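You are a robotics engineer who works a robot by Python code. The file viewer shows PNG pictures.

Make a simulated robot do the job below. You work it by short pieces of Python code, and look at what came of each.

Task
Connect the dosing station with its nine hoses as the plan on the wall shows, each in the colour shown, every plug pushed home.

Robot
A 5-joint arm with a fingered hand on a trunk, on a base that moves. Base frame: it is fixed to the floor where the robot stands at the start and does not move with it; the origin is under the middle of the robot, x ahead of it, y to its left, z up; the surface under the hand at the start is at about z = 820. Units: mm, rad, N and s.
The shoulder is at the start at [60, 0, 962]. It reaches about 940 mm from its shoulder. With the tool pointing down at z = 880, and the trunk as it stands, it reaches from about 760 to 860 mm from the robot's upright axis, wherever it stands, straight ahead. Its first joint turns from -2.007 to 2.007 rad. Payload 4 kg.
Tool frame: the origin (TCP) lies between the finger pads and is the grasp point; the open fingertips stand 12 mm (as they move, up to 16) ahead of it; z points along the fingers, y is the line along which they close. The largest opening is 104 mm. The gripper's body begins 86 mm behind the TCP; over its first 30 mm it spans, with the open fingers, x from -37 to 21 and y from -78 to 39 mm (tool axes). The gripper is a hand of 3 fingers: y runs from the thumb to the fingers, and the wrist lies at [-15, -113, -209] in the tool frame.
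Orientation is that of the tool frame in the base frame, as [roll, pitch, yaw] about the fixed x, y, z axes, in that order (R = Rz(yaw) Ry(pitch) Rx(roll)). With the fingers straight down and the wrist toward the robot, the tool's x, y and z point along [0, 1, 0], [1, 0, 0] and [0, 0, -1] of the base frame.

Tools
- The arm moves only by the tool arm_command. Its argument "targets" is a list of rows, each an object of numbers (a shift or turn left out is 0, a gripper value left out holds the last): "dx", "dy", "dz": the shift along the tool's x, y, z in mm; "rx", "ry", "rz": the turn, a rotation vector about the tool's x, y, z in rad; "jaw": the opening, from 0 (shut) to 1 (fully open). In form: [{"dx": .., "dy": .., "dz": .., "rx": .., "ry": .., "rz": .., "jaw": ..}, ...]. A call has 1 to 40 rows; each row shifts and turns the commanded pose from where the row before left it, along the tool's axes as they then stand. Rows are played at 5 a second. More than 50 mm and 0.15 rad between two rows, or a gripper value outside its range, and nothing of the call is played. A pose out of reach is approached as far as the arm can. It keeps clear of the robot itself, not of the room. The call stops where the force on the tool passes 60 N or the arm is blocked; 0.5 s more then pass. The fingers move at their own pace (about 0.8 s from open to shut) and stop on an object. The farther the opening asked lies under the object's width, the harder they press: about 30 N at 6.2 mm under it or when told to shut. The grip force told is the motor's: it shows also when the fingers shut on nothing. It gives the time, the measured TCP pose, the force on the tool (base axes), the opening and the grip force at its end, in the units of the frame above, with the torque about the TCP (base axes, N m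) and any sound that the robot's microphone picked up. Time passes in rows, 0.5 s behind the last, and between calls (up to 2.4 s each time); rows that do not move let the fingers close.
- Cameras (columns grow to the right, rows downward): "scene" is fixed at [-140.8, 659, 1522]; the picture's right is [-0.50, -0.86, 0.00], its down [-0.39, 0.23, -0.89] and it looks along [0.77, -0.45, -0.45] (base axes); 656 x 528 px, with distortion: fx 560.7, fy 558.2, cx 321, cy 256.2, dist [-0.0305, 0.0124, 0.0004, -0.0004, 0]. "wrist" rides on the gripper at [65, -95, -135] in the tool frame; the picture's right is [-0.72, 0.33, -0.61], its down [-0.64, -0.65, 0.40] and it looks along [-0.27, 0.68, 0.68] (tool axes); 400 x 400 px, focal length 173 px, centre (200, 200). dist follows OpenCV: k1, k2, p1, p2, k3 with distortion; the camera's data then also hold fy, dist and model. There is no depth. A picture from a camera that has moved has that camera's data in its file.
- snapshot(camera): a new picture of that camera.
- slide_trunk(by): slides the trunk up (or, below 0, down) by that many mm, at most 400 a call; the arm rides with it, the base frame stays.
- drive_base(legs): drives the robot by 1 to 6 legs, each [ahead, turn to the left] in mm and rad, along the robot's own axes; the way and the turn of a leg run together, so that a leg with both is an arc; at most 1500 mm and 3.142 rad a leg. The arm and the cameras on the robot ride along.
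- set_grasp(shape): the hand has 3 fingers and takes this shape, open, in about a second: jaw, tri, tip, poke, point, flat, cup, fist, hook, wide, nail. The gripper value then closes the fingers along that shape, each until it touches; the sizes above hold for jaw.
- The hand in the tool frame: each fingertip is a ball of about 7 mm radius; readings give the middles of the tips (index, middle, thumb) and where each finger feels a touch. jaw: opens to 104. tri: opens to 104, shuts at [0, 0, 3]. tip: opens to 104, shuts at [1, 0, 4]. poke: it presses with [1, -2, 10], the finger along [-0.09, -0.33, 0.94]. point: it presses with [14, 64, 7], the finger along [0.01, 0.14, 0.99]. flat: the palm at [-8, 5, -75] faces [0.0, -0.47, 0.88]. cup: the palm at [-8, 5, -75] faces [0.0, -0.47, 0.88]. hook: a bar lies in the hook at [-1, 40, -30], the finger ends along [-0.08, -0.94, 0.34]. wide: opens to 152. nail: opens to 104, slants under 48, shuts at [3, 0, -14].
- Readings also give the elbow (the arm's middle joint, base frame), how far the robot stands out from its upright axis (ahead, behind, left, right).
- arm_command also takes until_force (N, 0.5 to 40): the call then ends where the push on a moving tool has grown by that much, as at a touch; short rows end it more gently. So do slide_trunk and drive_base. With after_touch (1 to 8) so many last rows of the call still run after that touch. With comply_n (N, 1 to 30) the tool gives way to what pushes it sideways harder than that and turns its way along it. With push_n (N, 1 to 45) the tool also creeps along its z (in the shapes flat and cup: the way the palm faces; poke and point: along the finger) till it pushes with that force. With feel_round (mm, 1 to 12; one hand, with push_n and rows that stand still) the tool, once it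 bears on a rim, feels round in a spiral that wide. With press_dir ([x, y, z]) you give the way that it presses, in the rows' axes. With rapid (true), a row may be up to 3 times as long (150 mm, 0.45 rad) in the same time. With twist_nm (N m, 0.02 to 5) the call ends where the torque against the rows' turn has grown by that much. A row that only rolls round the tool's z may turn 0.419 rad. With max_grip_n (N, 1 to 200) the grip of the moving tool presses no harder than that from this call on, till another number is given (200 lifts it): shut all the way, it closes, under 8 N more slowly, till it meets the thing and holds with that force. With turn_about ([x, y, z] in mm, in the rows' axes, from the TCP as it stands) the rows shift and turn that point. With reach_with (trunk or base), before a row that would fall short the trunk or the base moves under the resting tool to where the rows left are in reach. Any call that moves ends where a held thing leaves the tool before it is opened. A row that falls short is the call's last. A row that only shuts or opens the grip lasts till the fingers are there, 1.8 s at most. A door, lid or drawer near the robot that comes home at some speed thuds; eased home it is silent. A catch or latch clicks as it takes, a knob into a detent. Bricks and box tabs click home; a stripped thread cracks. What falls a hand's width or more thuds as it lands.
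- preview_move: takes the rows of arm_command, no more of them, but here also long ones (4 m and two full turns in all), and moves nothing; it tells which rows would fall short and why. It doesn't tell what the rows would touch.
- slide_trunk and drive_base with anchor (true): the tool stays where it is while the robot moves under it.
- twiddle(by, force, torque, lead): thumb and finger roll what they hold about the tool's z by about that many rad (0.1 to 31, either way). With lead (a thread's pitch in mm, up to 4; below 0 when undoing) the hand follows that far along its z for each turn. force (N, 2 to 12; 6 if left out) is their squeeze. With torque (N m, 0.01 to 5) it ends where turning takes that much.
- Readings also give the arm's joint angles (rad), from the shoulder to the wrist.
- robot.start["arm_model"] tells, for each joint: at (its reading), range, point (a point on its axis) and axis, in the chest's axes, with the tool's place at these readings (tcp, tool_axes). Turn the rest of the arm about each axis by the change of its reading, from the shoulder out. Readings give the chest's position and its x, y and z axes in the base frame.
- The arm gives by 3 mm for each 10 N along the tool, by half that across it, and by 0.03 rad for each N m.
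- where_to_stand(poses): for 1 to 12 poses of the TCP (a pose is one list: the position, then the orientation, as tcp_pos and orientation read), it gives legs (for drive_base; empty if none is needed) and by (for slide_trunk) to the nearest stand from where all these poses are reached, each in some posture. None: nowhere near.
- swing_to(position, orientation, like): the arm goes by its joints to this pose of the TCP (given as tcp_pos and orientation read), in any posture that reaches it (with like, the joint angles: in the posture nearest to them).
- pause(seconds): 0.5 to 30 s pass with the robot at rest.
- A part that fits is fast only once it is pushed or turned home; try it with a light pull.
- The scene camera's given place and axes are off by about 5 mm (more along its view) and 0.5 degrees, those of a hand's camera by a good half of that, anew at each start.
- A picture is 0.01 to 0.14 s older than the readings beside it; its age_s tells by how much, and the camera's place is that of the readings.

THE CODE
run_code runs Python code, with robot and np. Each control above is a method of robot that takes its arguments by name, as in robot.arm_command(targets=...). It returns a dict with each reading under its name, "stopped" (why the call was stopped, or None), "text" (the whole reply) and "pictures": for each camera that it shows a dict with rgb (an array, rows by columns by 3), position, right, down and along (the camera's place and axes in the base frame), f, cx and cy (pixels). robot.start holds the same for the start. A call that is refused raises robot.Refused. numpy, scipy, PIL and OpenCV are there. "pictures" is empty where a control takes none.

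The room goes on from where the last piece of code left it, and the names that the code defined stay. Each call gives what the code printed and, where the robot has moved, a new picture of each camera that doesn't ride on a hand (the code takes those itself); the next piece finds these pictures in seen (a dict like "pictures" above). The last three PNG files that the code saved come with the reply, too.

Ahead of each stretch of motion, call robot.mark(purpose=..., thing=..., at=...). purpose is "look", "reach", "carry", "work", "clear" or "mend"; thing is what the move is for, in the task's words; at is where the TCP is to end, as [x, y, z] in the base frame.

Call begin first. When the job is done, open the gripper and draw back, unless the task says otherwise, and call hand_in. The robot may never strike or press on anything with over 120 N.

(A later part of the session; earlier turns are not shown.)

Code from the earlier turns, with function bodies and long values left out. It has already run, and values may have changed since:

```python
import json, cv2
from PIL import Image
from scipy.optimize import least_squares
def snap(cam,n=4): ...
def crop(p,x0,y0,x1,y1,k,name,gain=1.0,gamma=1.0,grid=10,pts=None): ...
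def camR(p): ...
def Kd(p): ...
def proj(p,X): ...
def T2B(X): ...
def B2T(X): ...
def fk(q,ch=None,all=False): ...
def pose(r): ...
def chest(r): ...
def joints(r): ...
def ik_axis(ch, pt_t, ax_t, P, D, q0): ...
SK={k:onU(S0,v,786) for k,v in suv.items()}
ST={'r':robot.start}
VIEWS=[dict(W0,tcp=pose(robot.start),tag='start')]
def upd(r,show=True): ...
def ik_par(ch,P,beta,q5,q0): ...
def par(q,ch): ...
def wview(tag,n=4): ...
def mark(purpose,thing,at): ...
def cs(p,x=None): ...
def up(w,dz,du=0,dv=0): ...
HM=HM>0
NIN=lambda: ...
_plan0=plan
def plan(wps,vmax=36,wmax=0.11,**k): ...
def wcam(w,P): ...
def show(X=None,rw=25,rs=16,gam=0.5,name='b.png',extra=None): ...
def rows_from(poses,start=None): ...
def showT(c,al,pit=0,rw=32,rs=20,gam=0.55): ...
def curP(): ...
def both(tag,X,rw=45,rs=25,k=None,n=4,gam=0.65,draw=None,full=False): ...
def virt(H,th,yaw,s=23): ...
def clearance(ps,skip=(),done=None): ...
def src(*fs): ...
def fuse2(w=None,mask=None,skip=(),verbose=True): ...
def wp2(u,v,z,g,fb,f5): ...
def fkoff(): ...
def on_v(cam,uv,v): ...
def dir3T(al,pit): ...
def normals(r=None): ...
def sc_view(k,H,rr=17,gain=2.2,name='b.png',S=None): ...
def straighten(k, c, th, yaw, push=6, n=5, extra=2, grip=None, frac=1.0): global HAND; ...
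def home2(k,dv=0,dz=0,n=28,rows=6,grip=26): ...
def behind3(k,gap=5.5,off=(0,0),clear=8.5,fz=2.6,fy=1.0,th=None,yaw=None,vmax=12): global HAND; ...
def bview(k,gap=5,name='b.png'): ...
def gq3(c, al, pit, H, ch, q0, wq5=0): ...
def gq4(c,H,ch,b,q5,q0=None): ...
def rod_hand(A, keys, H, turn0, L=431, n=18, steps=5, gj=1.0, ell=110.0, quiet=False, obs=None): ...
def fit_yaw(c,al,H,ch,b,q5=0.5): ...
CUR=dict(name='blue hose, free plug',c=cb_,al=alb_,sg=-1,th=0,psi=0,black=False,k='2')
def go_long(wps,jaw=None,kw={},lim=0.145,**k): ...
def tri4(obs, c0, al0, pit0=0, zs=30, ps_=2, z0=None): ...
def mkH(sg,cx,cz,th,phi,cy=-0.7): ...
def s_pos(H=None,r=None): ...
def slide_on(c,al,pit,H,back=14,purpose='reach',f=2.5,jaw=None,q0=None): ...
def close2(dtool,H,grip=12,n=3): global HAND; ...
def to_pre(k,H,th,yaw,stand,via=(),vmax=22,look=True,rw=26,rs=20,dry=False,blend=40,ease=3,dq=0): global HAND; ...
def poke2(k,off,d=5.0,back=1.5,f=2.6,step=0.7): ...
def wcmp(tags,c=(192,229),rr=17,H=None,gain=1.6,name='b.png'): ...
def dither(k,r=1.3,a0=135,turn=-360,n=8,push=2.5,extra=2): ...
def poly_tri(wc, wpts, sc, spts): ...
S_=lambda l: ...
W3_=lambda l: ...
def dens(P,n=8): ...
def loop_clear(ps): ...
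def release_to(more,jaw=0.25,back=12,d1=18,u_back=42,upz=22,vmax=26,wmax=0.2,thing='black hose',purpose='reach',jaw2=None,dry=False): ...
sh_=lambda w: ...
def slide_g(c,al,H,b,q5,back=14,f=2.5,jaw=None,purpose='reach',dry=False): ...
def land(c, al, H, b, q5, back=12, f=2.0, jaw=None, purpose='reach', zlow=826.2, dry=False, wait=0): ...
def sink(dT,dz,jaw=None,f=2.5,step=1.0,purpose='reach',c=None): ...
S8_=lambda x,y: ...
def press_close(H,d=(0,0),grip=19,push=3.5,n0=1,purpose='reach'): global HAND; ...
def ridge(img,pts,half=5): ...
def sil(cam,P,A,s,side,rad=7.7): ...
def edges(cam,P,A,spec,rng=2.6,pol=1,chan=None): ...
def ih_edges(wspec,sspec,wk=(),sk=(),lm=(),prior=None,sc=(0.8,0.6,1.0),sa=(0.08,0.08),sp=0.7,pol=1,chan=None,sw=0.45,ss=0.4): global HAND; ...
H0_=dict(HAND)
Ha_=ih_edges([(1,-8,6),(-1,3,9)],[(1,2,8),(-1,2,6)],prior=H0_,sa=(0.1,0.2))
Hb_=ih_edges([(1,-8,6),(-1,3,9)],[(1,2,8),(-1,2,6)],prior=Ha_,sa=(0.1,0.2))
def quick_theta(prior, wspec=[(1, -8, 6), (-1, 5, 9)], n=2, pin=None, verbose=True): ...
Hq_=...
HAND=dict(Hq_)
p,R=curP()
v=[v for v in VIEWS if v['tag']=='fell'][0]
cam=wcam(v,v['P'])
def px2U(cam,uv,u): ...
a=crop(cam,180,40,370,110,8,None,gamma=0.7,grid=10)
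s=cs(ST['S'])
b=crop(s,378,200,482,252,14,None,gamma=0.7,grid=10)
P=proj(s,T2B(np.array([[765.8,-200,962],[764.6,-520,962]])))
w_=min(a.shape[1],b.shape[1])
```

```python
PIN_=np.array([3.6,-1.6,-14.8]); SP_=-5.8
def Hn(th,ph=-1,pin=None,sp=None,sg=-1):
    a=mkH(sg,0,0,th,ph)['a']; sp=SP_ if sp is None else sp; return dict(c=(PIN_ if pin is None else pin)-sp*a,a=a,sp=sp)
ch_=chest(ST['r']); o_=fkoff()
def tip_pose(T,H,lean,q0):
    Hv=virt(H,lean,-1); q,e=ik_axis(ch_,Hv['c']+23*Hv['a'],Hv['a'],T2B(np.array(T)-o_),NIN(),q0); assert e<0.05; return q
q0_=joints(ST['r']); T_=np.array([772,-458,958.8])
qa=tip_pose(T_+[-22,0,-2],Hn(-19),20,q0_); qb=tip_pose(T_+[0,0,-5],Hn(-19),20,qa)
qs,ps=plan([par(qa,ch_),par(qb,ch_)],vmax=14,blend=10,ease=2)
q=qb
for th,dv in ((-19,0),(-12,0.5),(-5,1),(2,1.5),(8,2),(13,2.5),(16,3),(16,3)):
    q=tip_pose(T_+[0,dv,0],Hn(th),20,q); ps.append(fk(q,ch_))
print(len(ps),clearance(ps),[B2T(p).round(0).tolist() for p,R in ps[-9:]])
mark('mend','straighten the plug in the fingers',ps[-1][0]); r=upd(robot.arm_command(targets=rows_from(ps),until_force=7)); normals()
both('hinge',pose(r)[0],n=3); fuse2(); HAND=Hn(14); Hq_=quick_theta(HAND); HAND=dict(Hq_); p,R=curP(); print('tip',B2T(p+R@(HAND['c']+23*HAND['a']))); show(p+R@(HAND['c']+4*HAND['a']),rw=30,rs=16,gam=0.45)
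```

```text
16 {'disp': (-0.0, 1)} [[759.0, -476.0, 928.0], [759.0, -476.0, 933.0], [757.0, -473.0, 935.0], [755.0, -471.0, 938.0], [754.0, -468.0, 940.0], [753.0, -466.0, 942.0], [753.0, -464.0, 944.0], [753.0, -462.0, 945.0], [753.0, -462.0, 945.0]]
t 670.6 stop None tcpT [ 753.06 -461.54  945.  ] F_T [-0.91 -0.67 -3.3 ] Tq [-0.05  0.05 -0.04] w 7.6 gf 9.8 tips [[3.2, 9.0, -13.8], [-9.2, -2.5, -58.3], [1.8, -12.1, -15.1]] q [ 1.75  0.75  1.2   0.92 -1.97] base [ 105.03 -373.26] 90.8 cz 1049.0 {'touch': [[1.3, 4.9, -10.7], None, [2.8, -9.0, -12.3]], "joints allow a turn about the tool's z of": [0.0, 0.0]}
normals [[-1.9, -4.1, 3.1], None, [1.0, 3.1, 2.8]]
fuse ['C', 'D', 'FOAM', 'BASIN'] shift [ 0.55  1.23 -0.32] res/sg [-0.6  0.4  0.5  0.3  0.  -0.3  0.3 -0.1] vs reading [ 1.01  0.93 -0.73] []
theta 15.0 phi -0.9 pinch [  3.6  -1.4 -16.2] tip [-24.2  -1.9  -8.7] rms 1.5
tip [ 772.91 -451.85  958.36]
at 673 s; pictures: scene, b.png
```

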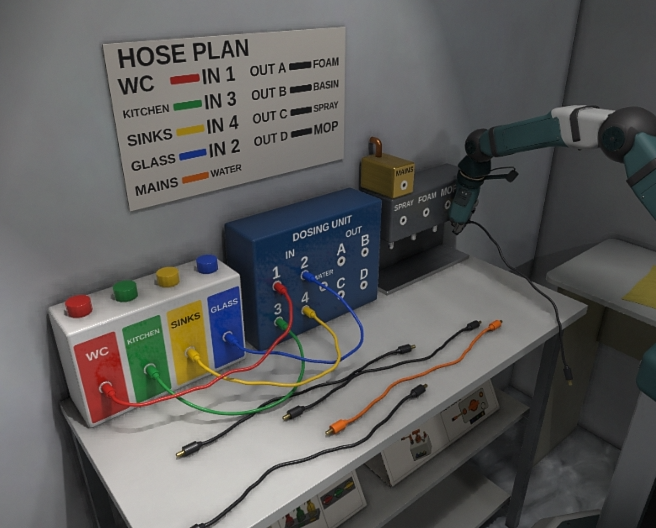

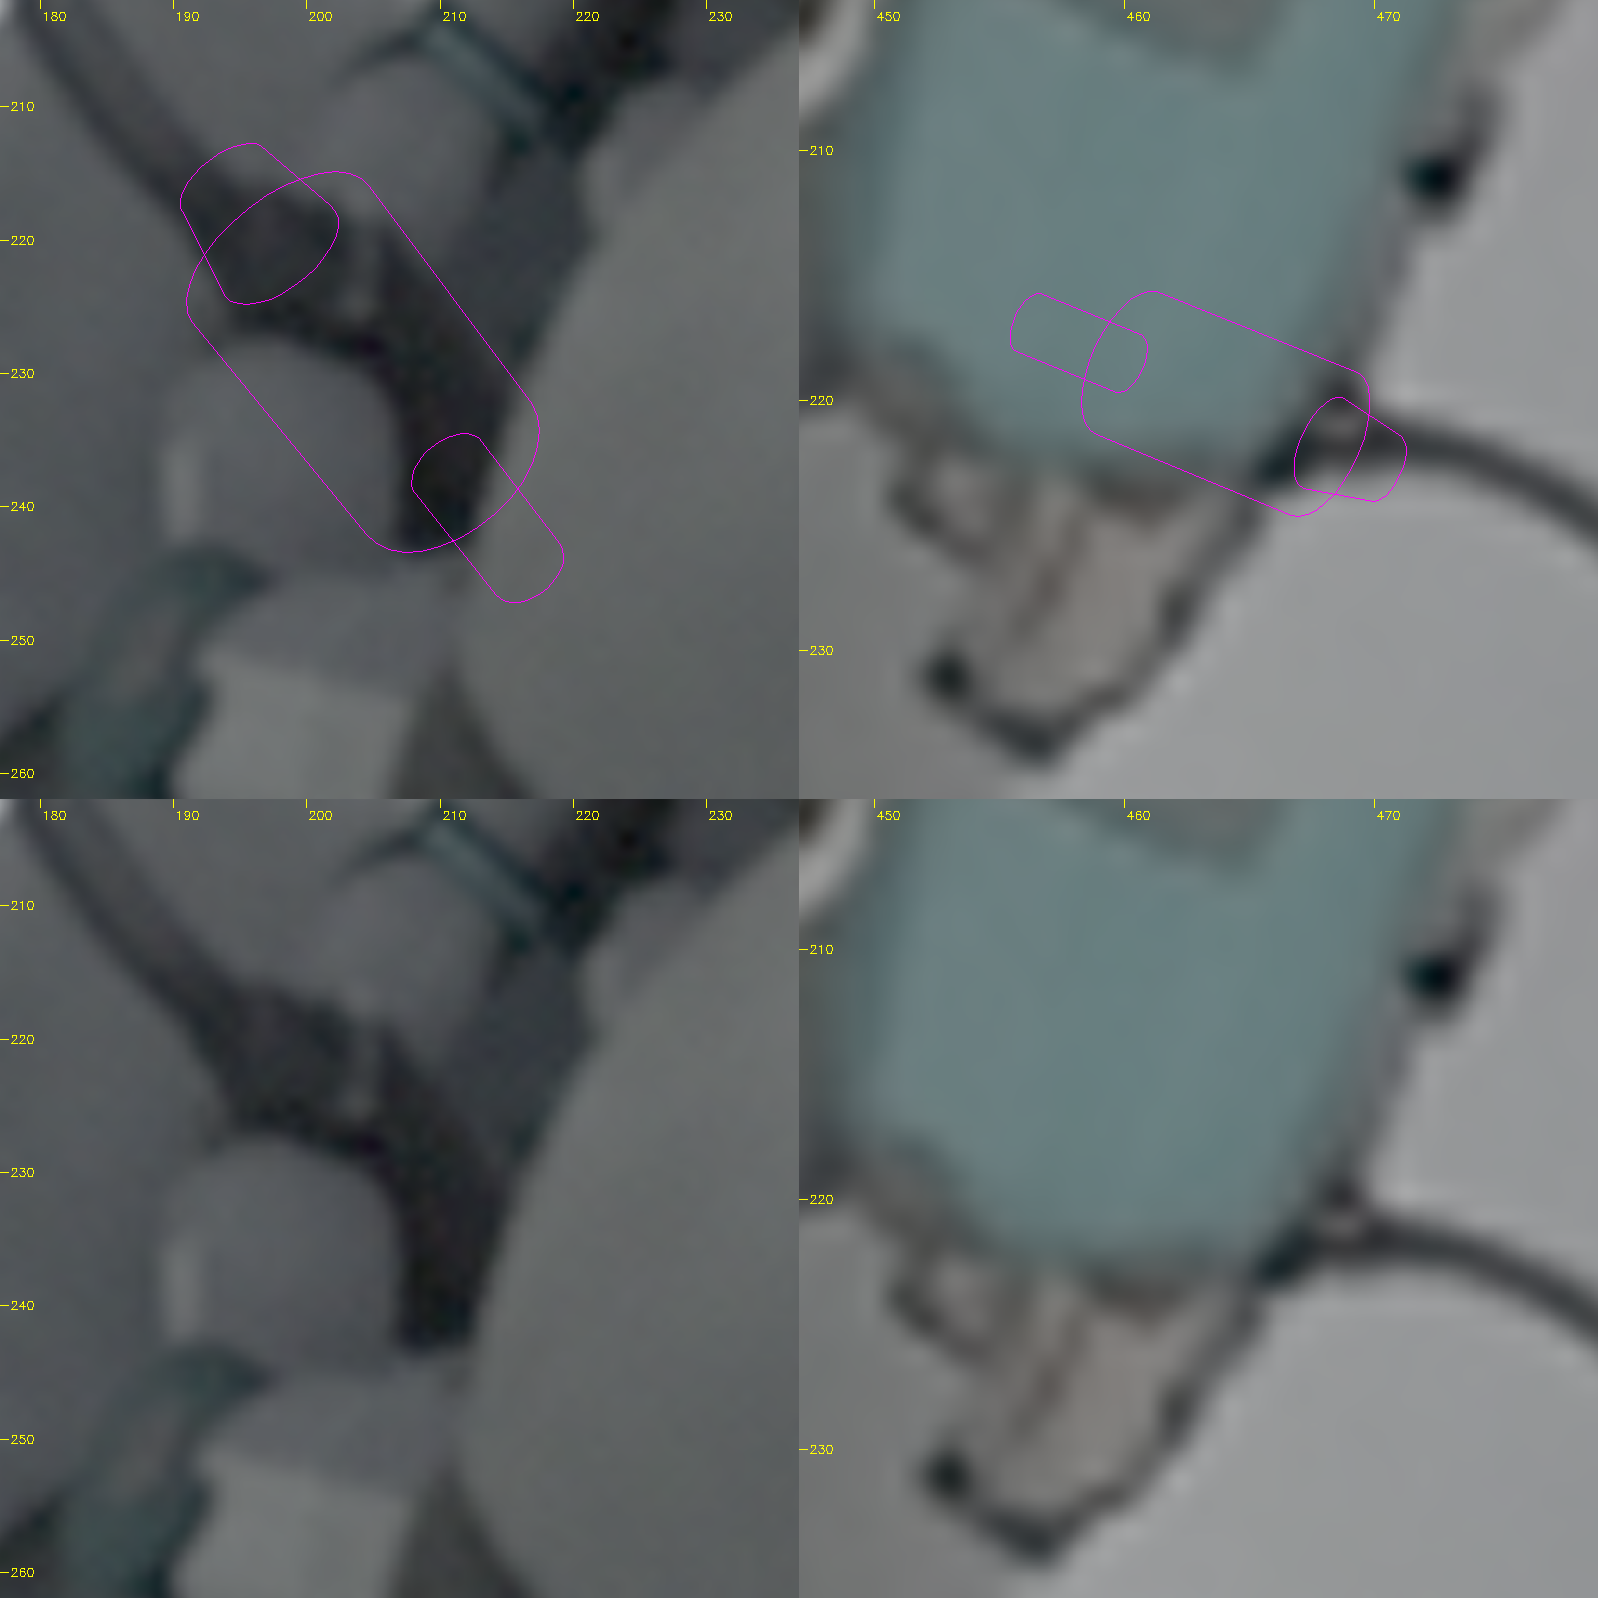

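```python
s=snap('scene',1); w=wview('chk',1); Image.fromarray(np.hstack([crop(s,420,190,620,400,4,None,gamma=0.6)[:799,:799],crop(w,160,180,260,280,8,None,gamma=0.5)[:799,:799]])).save('a.png')
ch_=chest(ST['r']); g0_=par(joints(ST['r']),ch_)
q,e,a,p,ro=fit_yaw(np.array([708,-395,828.4]),-70,Hn(15),ch_,2.45,q5=-0.45); gd_=par(q,ch_); print(q.round(2),round(p,1),round(ro,1),clearance([fk(q,ch_)]))
wp_=[up(g0_,-14,-10),wp2(715,-420,870,gd_,0.7,0.65),up(gd_,16)]
qs,ps=_plan0(wp_,vmax=18,wmax=0.14,blend=20,ease=1.5); rows=rows_from(ps); print(len(rows),clearance(ps))
mark('mend','seat the plug in the fingers again',gd_[:3]); r=upd(robot.arm_command(targets=rows,rapid=True)); normals()
both('low',pose(r)[0],n=1,rw=50,rs=30)
```

```text
[ 1.71  0.7   1.8  -0.05 -0.62] 6.7 2.8 {'tray': (20.7, 4)}
13 {'disp': (7.9, 1)}
t 675.6 stop None tcpT [ 710.79 -397.93  831.4 ] F_T [-0.39 -0.55  0.2 ] Tq [-0.03  0.05  0.01] w 7.3 gf 9.9 tips [[3.4, 9.4, -13.2], [-9.2, -2.5, -58.3], [1.6, -13.2, -14.9]] q [ 1.71  0.67  1.8  -0.02 -0.62] base [ 105.03 -373.26] 90.8 cz 1049.0 {'touch': [[3.4, 5.7, -13.7], None, [2.3, -10.9, -14.4]], "joints allow a turn about the tool's z of": [0.0, 0.0]}
normals [[0.0, -3.7, -0.5], None, [0.7, 2.3, 0.5]]
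at 676 s; pictures: scene, a.png, b.png
```

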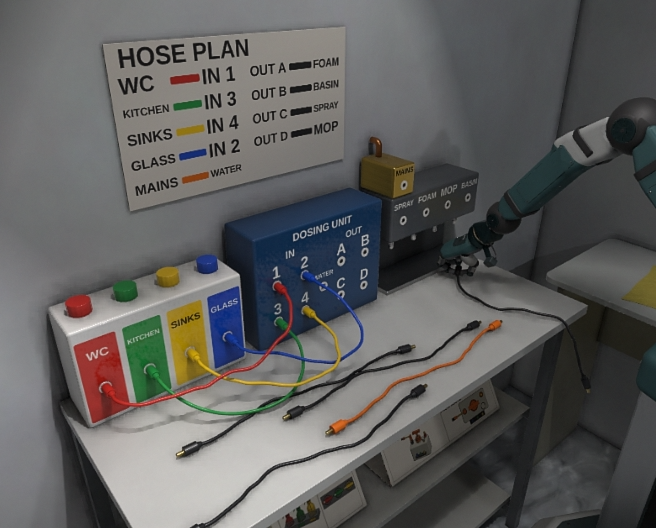

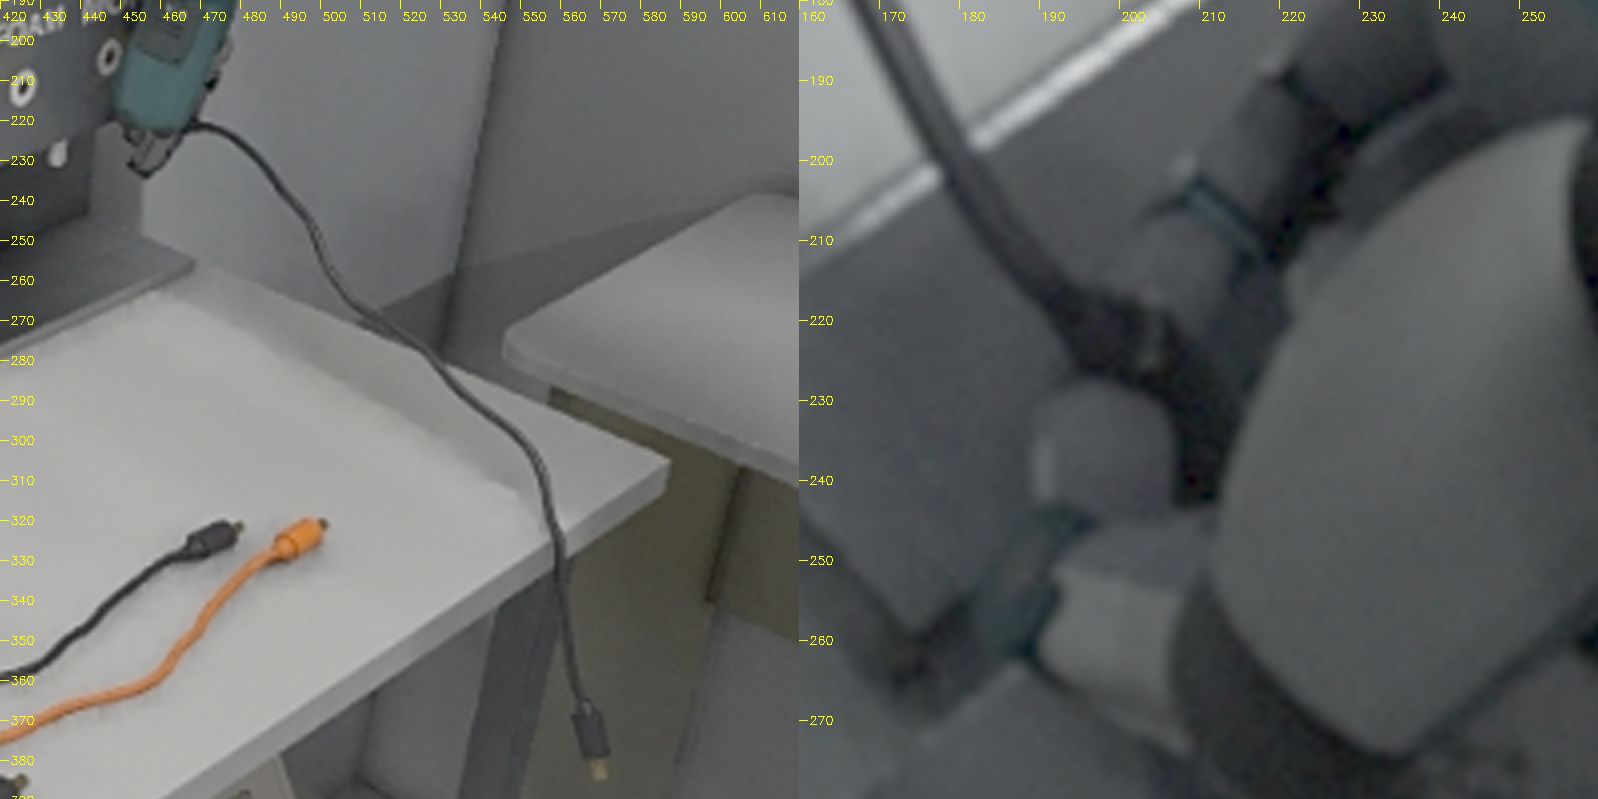

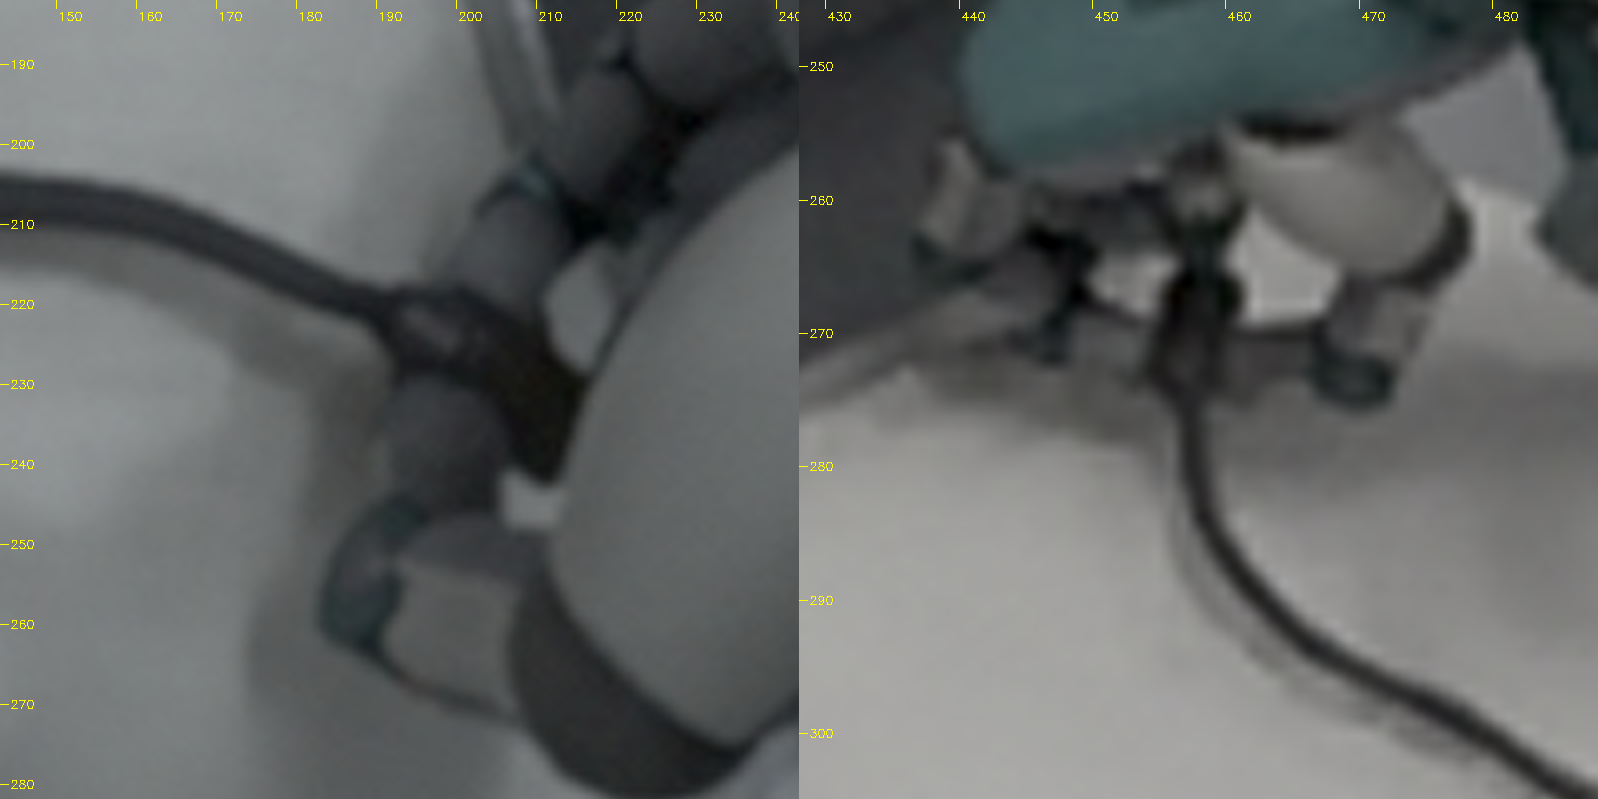

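```python
both('low',pose(ST['r'])[0],n=3); fuse2(mask=HM); CUR['k']=None
HAND=Hn(0,sp=-10,pin=np.array([2.6,-1.8,-14.2]))
Hq_=ih_edges([(1,-6,4),(-1,1,7)],[(1,-4,8),(-1,-2,8)],wk=[(-18.5,(192.5,220.5),0.8)],prior=HAND,sc=(2,0.6,1.5),sa=(0.08,0.25)); CUR['k']='BASIN'
```

```text
fuse [] shift [0. 0. 0.] res/sg [] vs reading [0.23 0.19 0.15] []
c [ -7.19  -1.18 -15.36] yaw 1.2 theta 13.2 tip [-29.58  -0.72 -10.12] +- [2.03 3.57] shift [ 1.07  0.3   0.23 -0.2   0.06] res [ 0.1  1.3 -0.8  0.5  0.9  1.5  0.4  0.3 -0.5  0.2 -3.9 -2.9 -0.6  1.4  1.5  1.  -3.1 -0.   0.4  0.   0.5  0.1 -0.1 -0.2 -0.3 -0.5 -0.5 -0.2  0.2  0.3  0.1
 -0.3 -0.7  6.9 -1.1]
at 677 s; pictures: b.png
```

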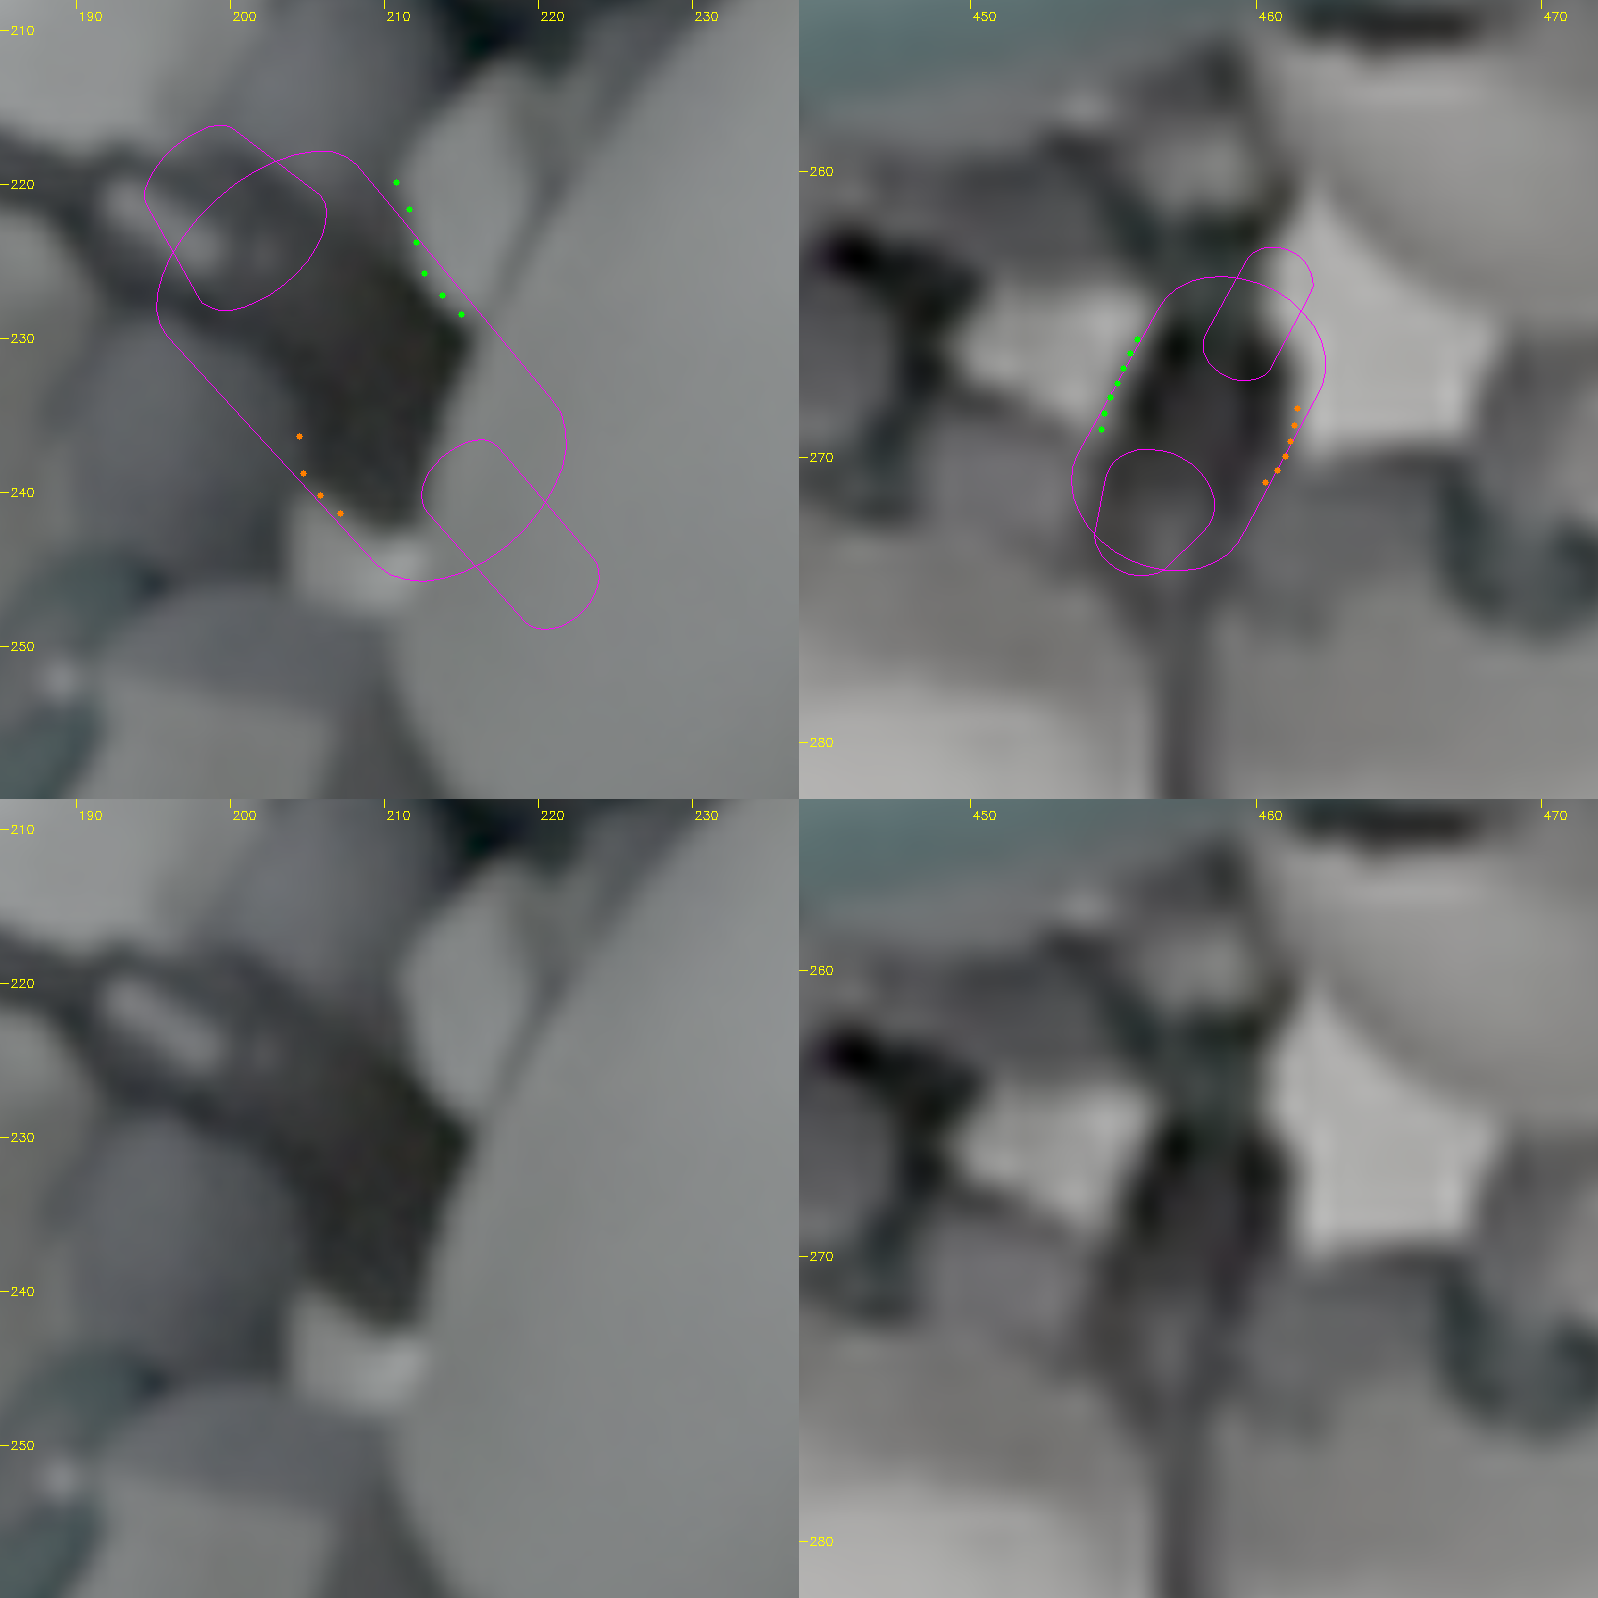

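```python
PIN_=np.array([2.6,-1.6,-14.4]); ch_=chest(ST['r']); Hs_=Hn(23,sp=-10)
best=None
for b_ in np.arange(2.25,2.5,0.025):
    for q5 in np.arange(-0.9,-0.5,0.025):
        q,e,a,p,ro=gq4(np.array([708,-398,828.4]),Hs_,ch_,b_,q5); c=abs(p)+abs(ro+0.5)
        if best is None or c<best[0]: best=(c,q,a,p,ro)
print(best,clearance([fk(best[1],ch_)])); gd_=par(best[1],ch_); CUR['al']=best[2]
qs,ps=plan([up(gd_,9),up(gd_,3.5)],vmax=8,wmax=0.06,blend=5,ease=1.5)
for z in np.arange(2.3,-4.1,-1.1): ps.append(fk(ik_par(ch_,up(gd_,z)[:3],gd_[3],gd_[4],qs[-1])[0],ch_))
mark('mend','seat the plug in the fingers again',gd_[:3]); r=upd(robot.arm_command(targets=rows_from(ps),until_force=3)); normals()
r=upd(robot.arm_command(targets=[dict(jaw=0.135),{},{}])); normals()
both('down',T2B([708,-398,828]),n=4); p,R=fuse2(mask=HM); print('tips z',(pose(r)[0]+np.array(r['fingertips'])@R.T)[:,2]); HAND=dict(Hs_); show(p+R@HAND['c'],rw=34,rs=18,gam=0.45)
```

```text
(np.float64(0.8923452294519166), array([ 1.7 ,  0.69,  1.86, -0.18, -0.6 ]), np.float64(-70.96576179184552), np.float64(0.04164929890931319), np.float64(-1.3506959305426034)) {}
t 679.9 stop stopped in row 10: the force on the tool changed by as much as was asked; the commanded pose now lies on the row's line, as far along as the tool got tcpT [ 708.23 -394.19  817.2 ] F_T [-0.23 -0.17  0.9 ] Tq [-0.01  0.02  0.03] w 7.3 gf 10.3 tips [[2.9, 10.0, -13.2], [-9.2, -2.5, -58.3], [2.9, -14.6, -15.2]] q [ 1.7   0.69  1.87 -0.18 -0.59] base [ 105.03 -373.26] 90.8 cz 1049.0 {'touch': [[2.4, 6.0, -14.8], None, [3.0, -11.0, -13.9]], "joints allow a turn about the tool's z of": [0.0, 0.0], 'stopped in row 10': "the force on the tool changed by as much as was asked; the commanded pose now lies on the row's line, as far along as the tool got"}
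normals [[-0.5, -4.0, -1.6], None, [0.1, 3.6, 1.3]]
t 681.0 stop None tcpT [ 708.1  -394.37  817.3 ] F_T [-1.18 -0.42  1.5 ] Tq [0.03 0.04 0.02] w 14.2 gf 0.1 tips [[3.3, 13.1, -13.3], [-9.2, -2.5, -58.3], [2.1, -17.4, -14.8]] q [ 1.7   0.69  1.87 -0.18 -0.59] base [ 105.03 -373.26] 90.8 cz 1049.0 {'mean force': [-0.24, 0.09, 0.93], 'touch': [[1.9, 9.2, -11.3], None, [5.9, -11.0, -14.4]], "joints allow a turn about the tool's z of": [0.0, 0.0]}
normals [[-1.4, -3.9, 2.0], None, [3.8, 6.4, 0.4]]
fuse [] shift [0. 0. 0.] res/sg [] vs reading [ 0.2   0.04 -0.8 ] []
tips z [828.64 874.5  829.61]
at 682 s; pictures: scene, b.png
```

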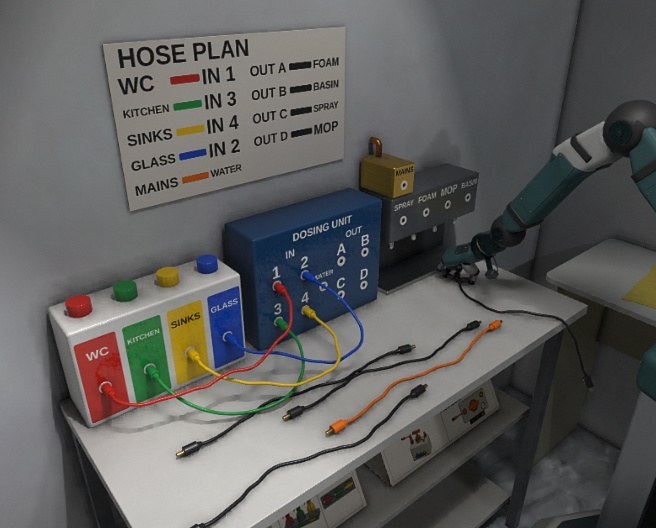

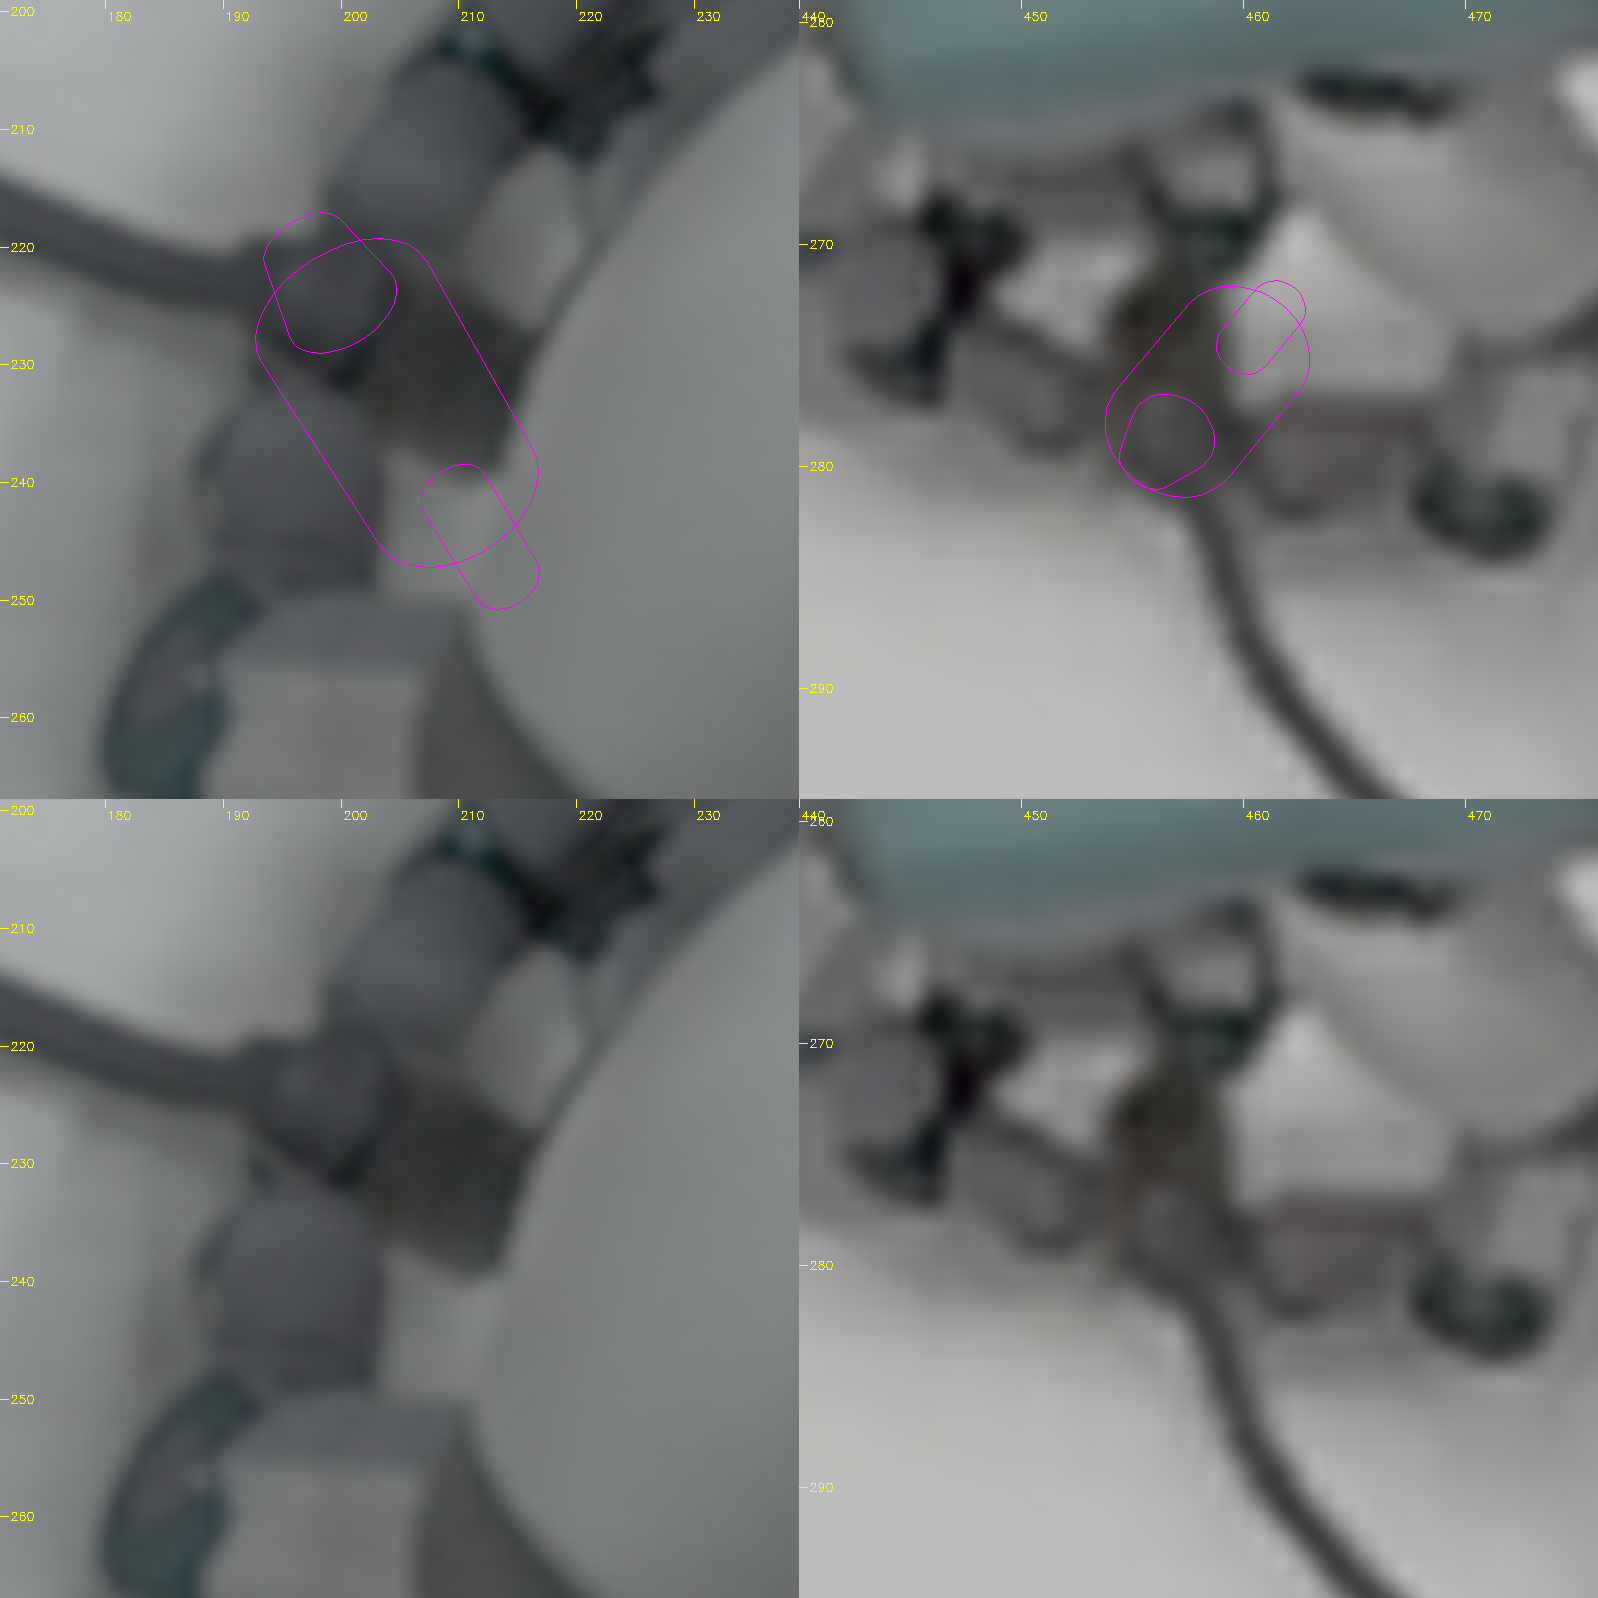

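```python
both('down',T2B([708,-398,828]),n=8); p,R=fuse2(mask=HM); wc_=wcam(ST['W'],curP())
c_,al_,pit_=tri4([(wc_,[(-18.5,(191.7,222.3),0.7),(-11,(198,225.3),0.8),(None,(209.5,231.8),0.4)]),(cs(ST['S']),[(None,(456.4,274),0.4),(-18.5,(457.5,280.5),0.7)])],[712,-402,828.4],-50,zs=2,ps_=0.2)
showT(c_,al_,pit_,rw=34,rs=18,gam=0.45); print(R.T@(T2B(c_)-p),R.T@dir3T(al_,pit_))
```

```text
fuse [] shift [0. 0. 0.] res/sg [] vs reading [ 0.25 -0.02 -0.9 ] []
plug [ 707.67 -391.95  828.39] [-47.1   4.7] +- [2.  1.5 1. ] [2.2 4.3] [ 1.1  0.3 -1.  -0.3  0.1 -0.3 -0.1  1.  -0.   0.4]
[ -2.33   0.53 -12.02] [-0.87  0.39  0.29]
at 684 s; pictures: b.png
```

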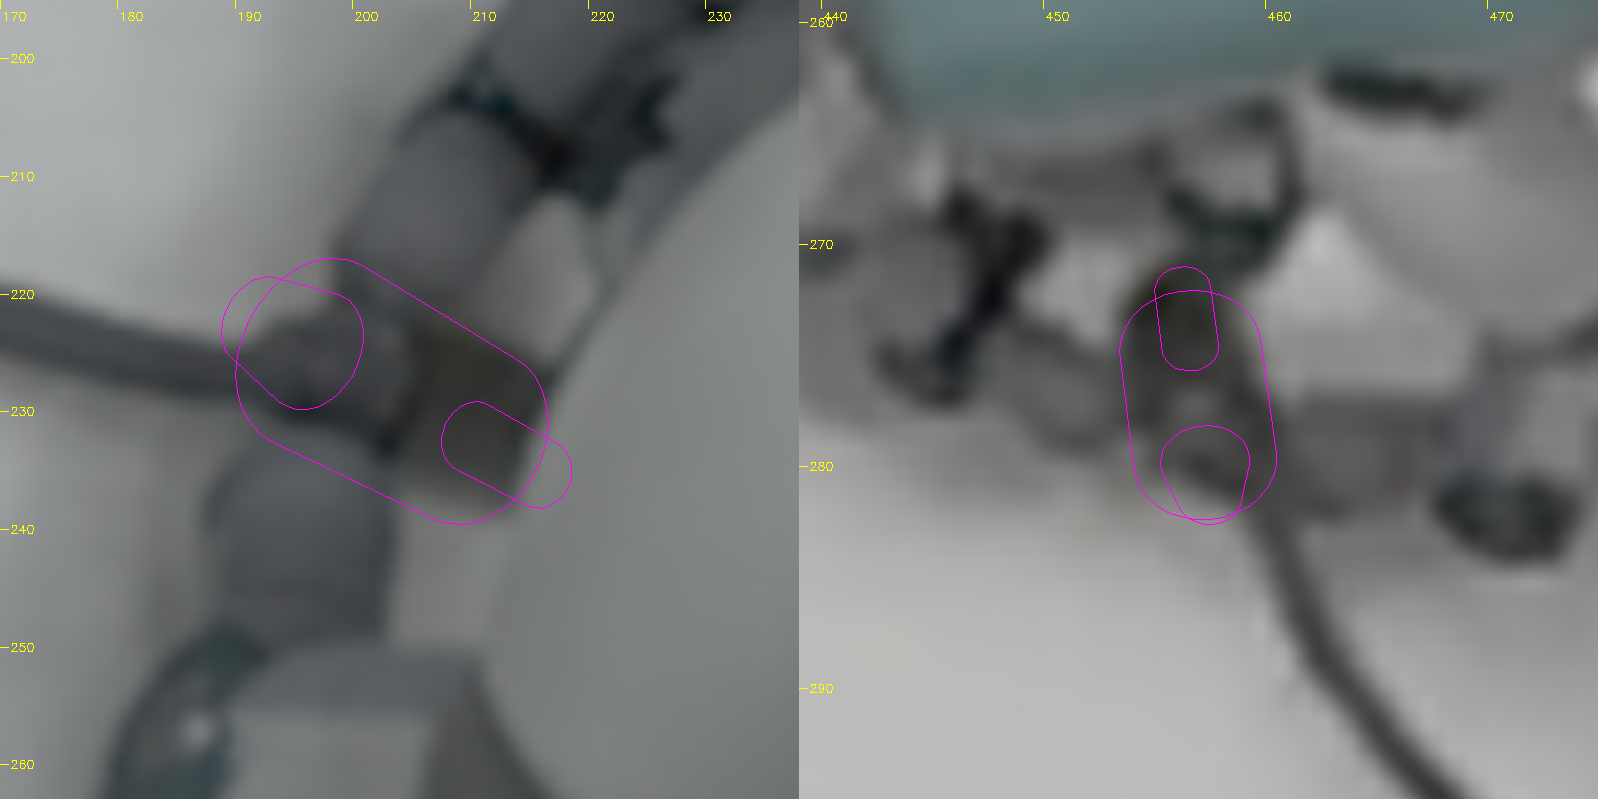

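```python
c_,al_,pit_=tri4([(wc_,[(-18.5,(192.3,226.0),0.7),(-11,(199.3,227.3),0.6),(None,(210,230.8),0.4)]),(cs(ST['S']),[(None,(456.0,274.5),0.4),(-18.5,(459.5,281),0.7)])],[710,-394,828.4],-35,zs=0.3,ps_=0.02)
ch_=chest(ST['r']); Hs_=Hn(28,sp=-1.5,pin=np.array([2.6,-1.8,-14.6])); best=None
for b_ in (2.3,2.34,2.38,2.42):
    q,e,a,p,ro=gq4(c_-fkoff(),Hs_,ch_,b_,-0.8); c=abs(ro-2.0)
    if best is None or c<best[0]: best=(c,q,a,p,ro)
print(best); gd_=par(best[1],ch_); g0_=par(joints(ST['r']),ch_)
ps=[fk(ik_par(ch_,w[:3],w[3],w[4],best[1])[0],ch_) for w in (up(g0_+(gd_-g0_)*0.25,1),up(g0_+(gd_-g0_)*0.7,1),up(gd_,0.5),up(gd_,-1))]
rows=[dict(jaw=0.24)]+rows_from(ps); mark('mend','seat the plug in the fingers again',gd_[:3]); r=upd(robot.arm_command(targets=rows))
w=wview('pre close',1); Image.fromarray(crop(w,165,185,245,265,10,None,gamma=0.45)).save('a.png')
r=upd(robot.arm_command(targets=[dict(jaw=0.0),{},{}],push_n=3,max_grip_n=10)); normals()
both('closed',T2B(c_),n=3); p,R=fuse2(mask=HM); print('tips z',(pose(r)[0]+np.array(r['fingertips'])@R.T)[:,2]); HAND=dict(Hs_); show(p+R@HAND['c'],rw=34,rs=18,gam=0.45)
```

```text
plug [ 707.63 -392.53  828.48] [-37.8   0.4] +- [0.8 0.6 0.3] [1.2 1.1] [ 1.9  0.2 -2.2  0.2 -0.1  0.5 -0.9 -0.5  0.3  0.4]
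(np.float64(0.9150604577502695), array([ 1.7 ,  0.7 ,  1.87, -0.23, -0.8 ]), np.float64(-62.380455738891115), np.float64(3.048807811221175), np.float64(1.0849395422497305))
t 686.1 stop None tcpT [ 711.91 -400.53  816.8 ] F_T [-0.79 -1.19  3.1 ] Tq [ 0.08 -0.02 -0.01] w 19.9 gf 1.7 tips [[2.8, 15.2, -15.2], [-8.8, -4.4, -54.2], [2.2, -17.9, -16.2]] q [ 1.7   0.7   1.87 -0.23 -0.8 ] base [ 105.03 -373.26] 90.8 cz 1049.1 {'touch': [[5.1, 12.2, -7.9], None, [5.1, -11.0, -16.3]], "joints allow a turn about the tool's z of": [0.0, 0.0]}
t 687.5 stop None tcpT [ 712.22 -399.16  817.7 ] F_T [0.5  1.24 4.3 ] Tq [ 0.07 -0.02  0.01] w 12.3 gf 9.9 tips [[3.1, 12.6, -13.7], [-8.7, -3.1, -58.3], [3.3, -13.0, -15.5]] q [ 1.7   0.7   1.87 -0.23 -0.8 ] base [ 105.03 -373.26] 91.0 cz 1049.0 {'mean force': [0.2, 0.73, 3.47], 'touch': [[2.5, 7.8, -9.1], None, [2.6, -7.5, -16.2]], "joints allow a turn about the tool's z of": [0.0, 0.0]}
normals [[-0.6, -4.8, 4.6], None, [-0.7, 5.5, -0.7]]
fuse [] shift [0. 0. 0.] res/sg [] vs reading [ 0.35 -0.2  -0.74] []
tips z [827.57 872.19 829.55]
at 688 s; pictures: scene, a.png, b.png
```

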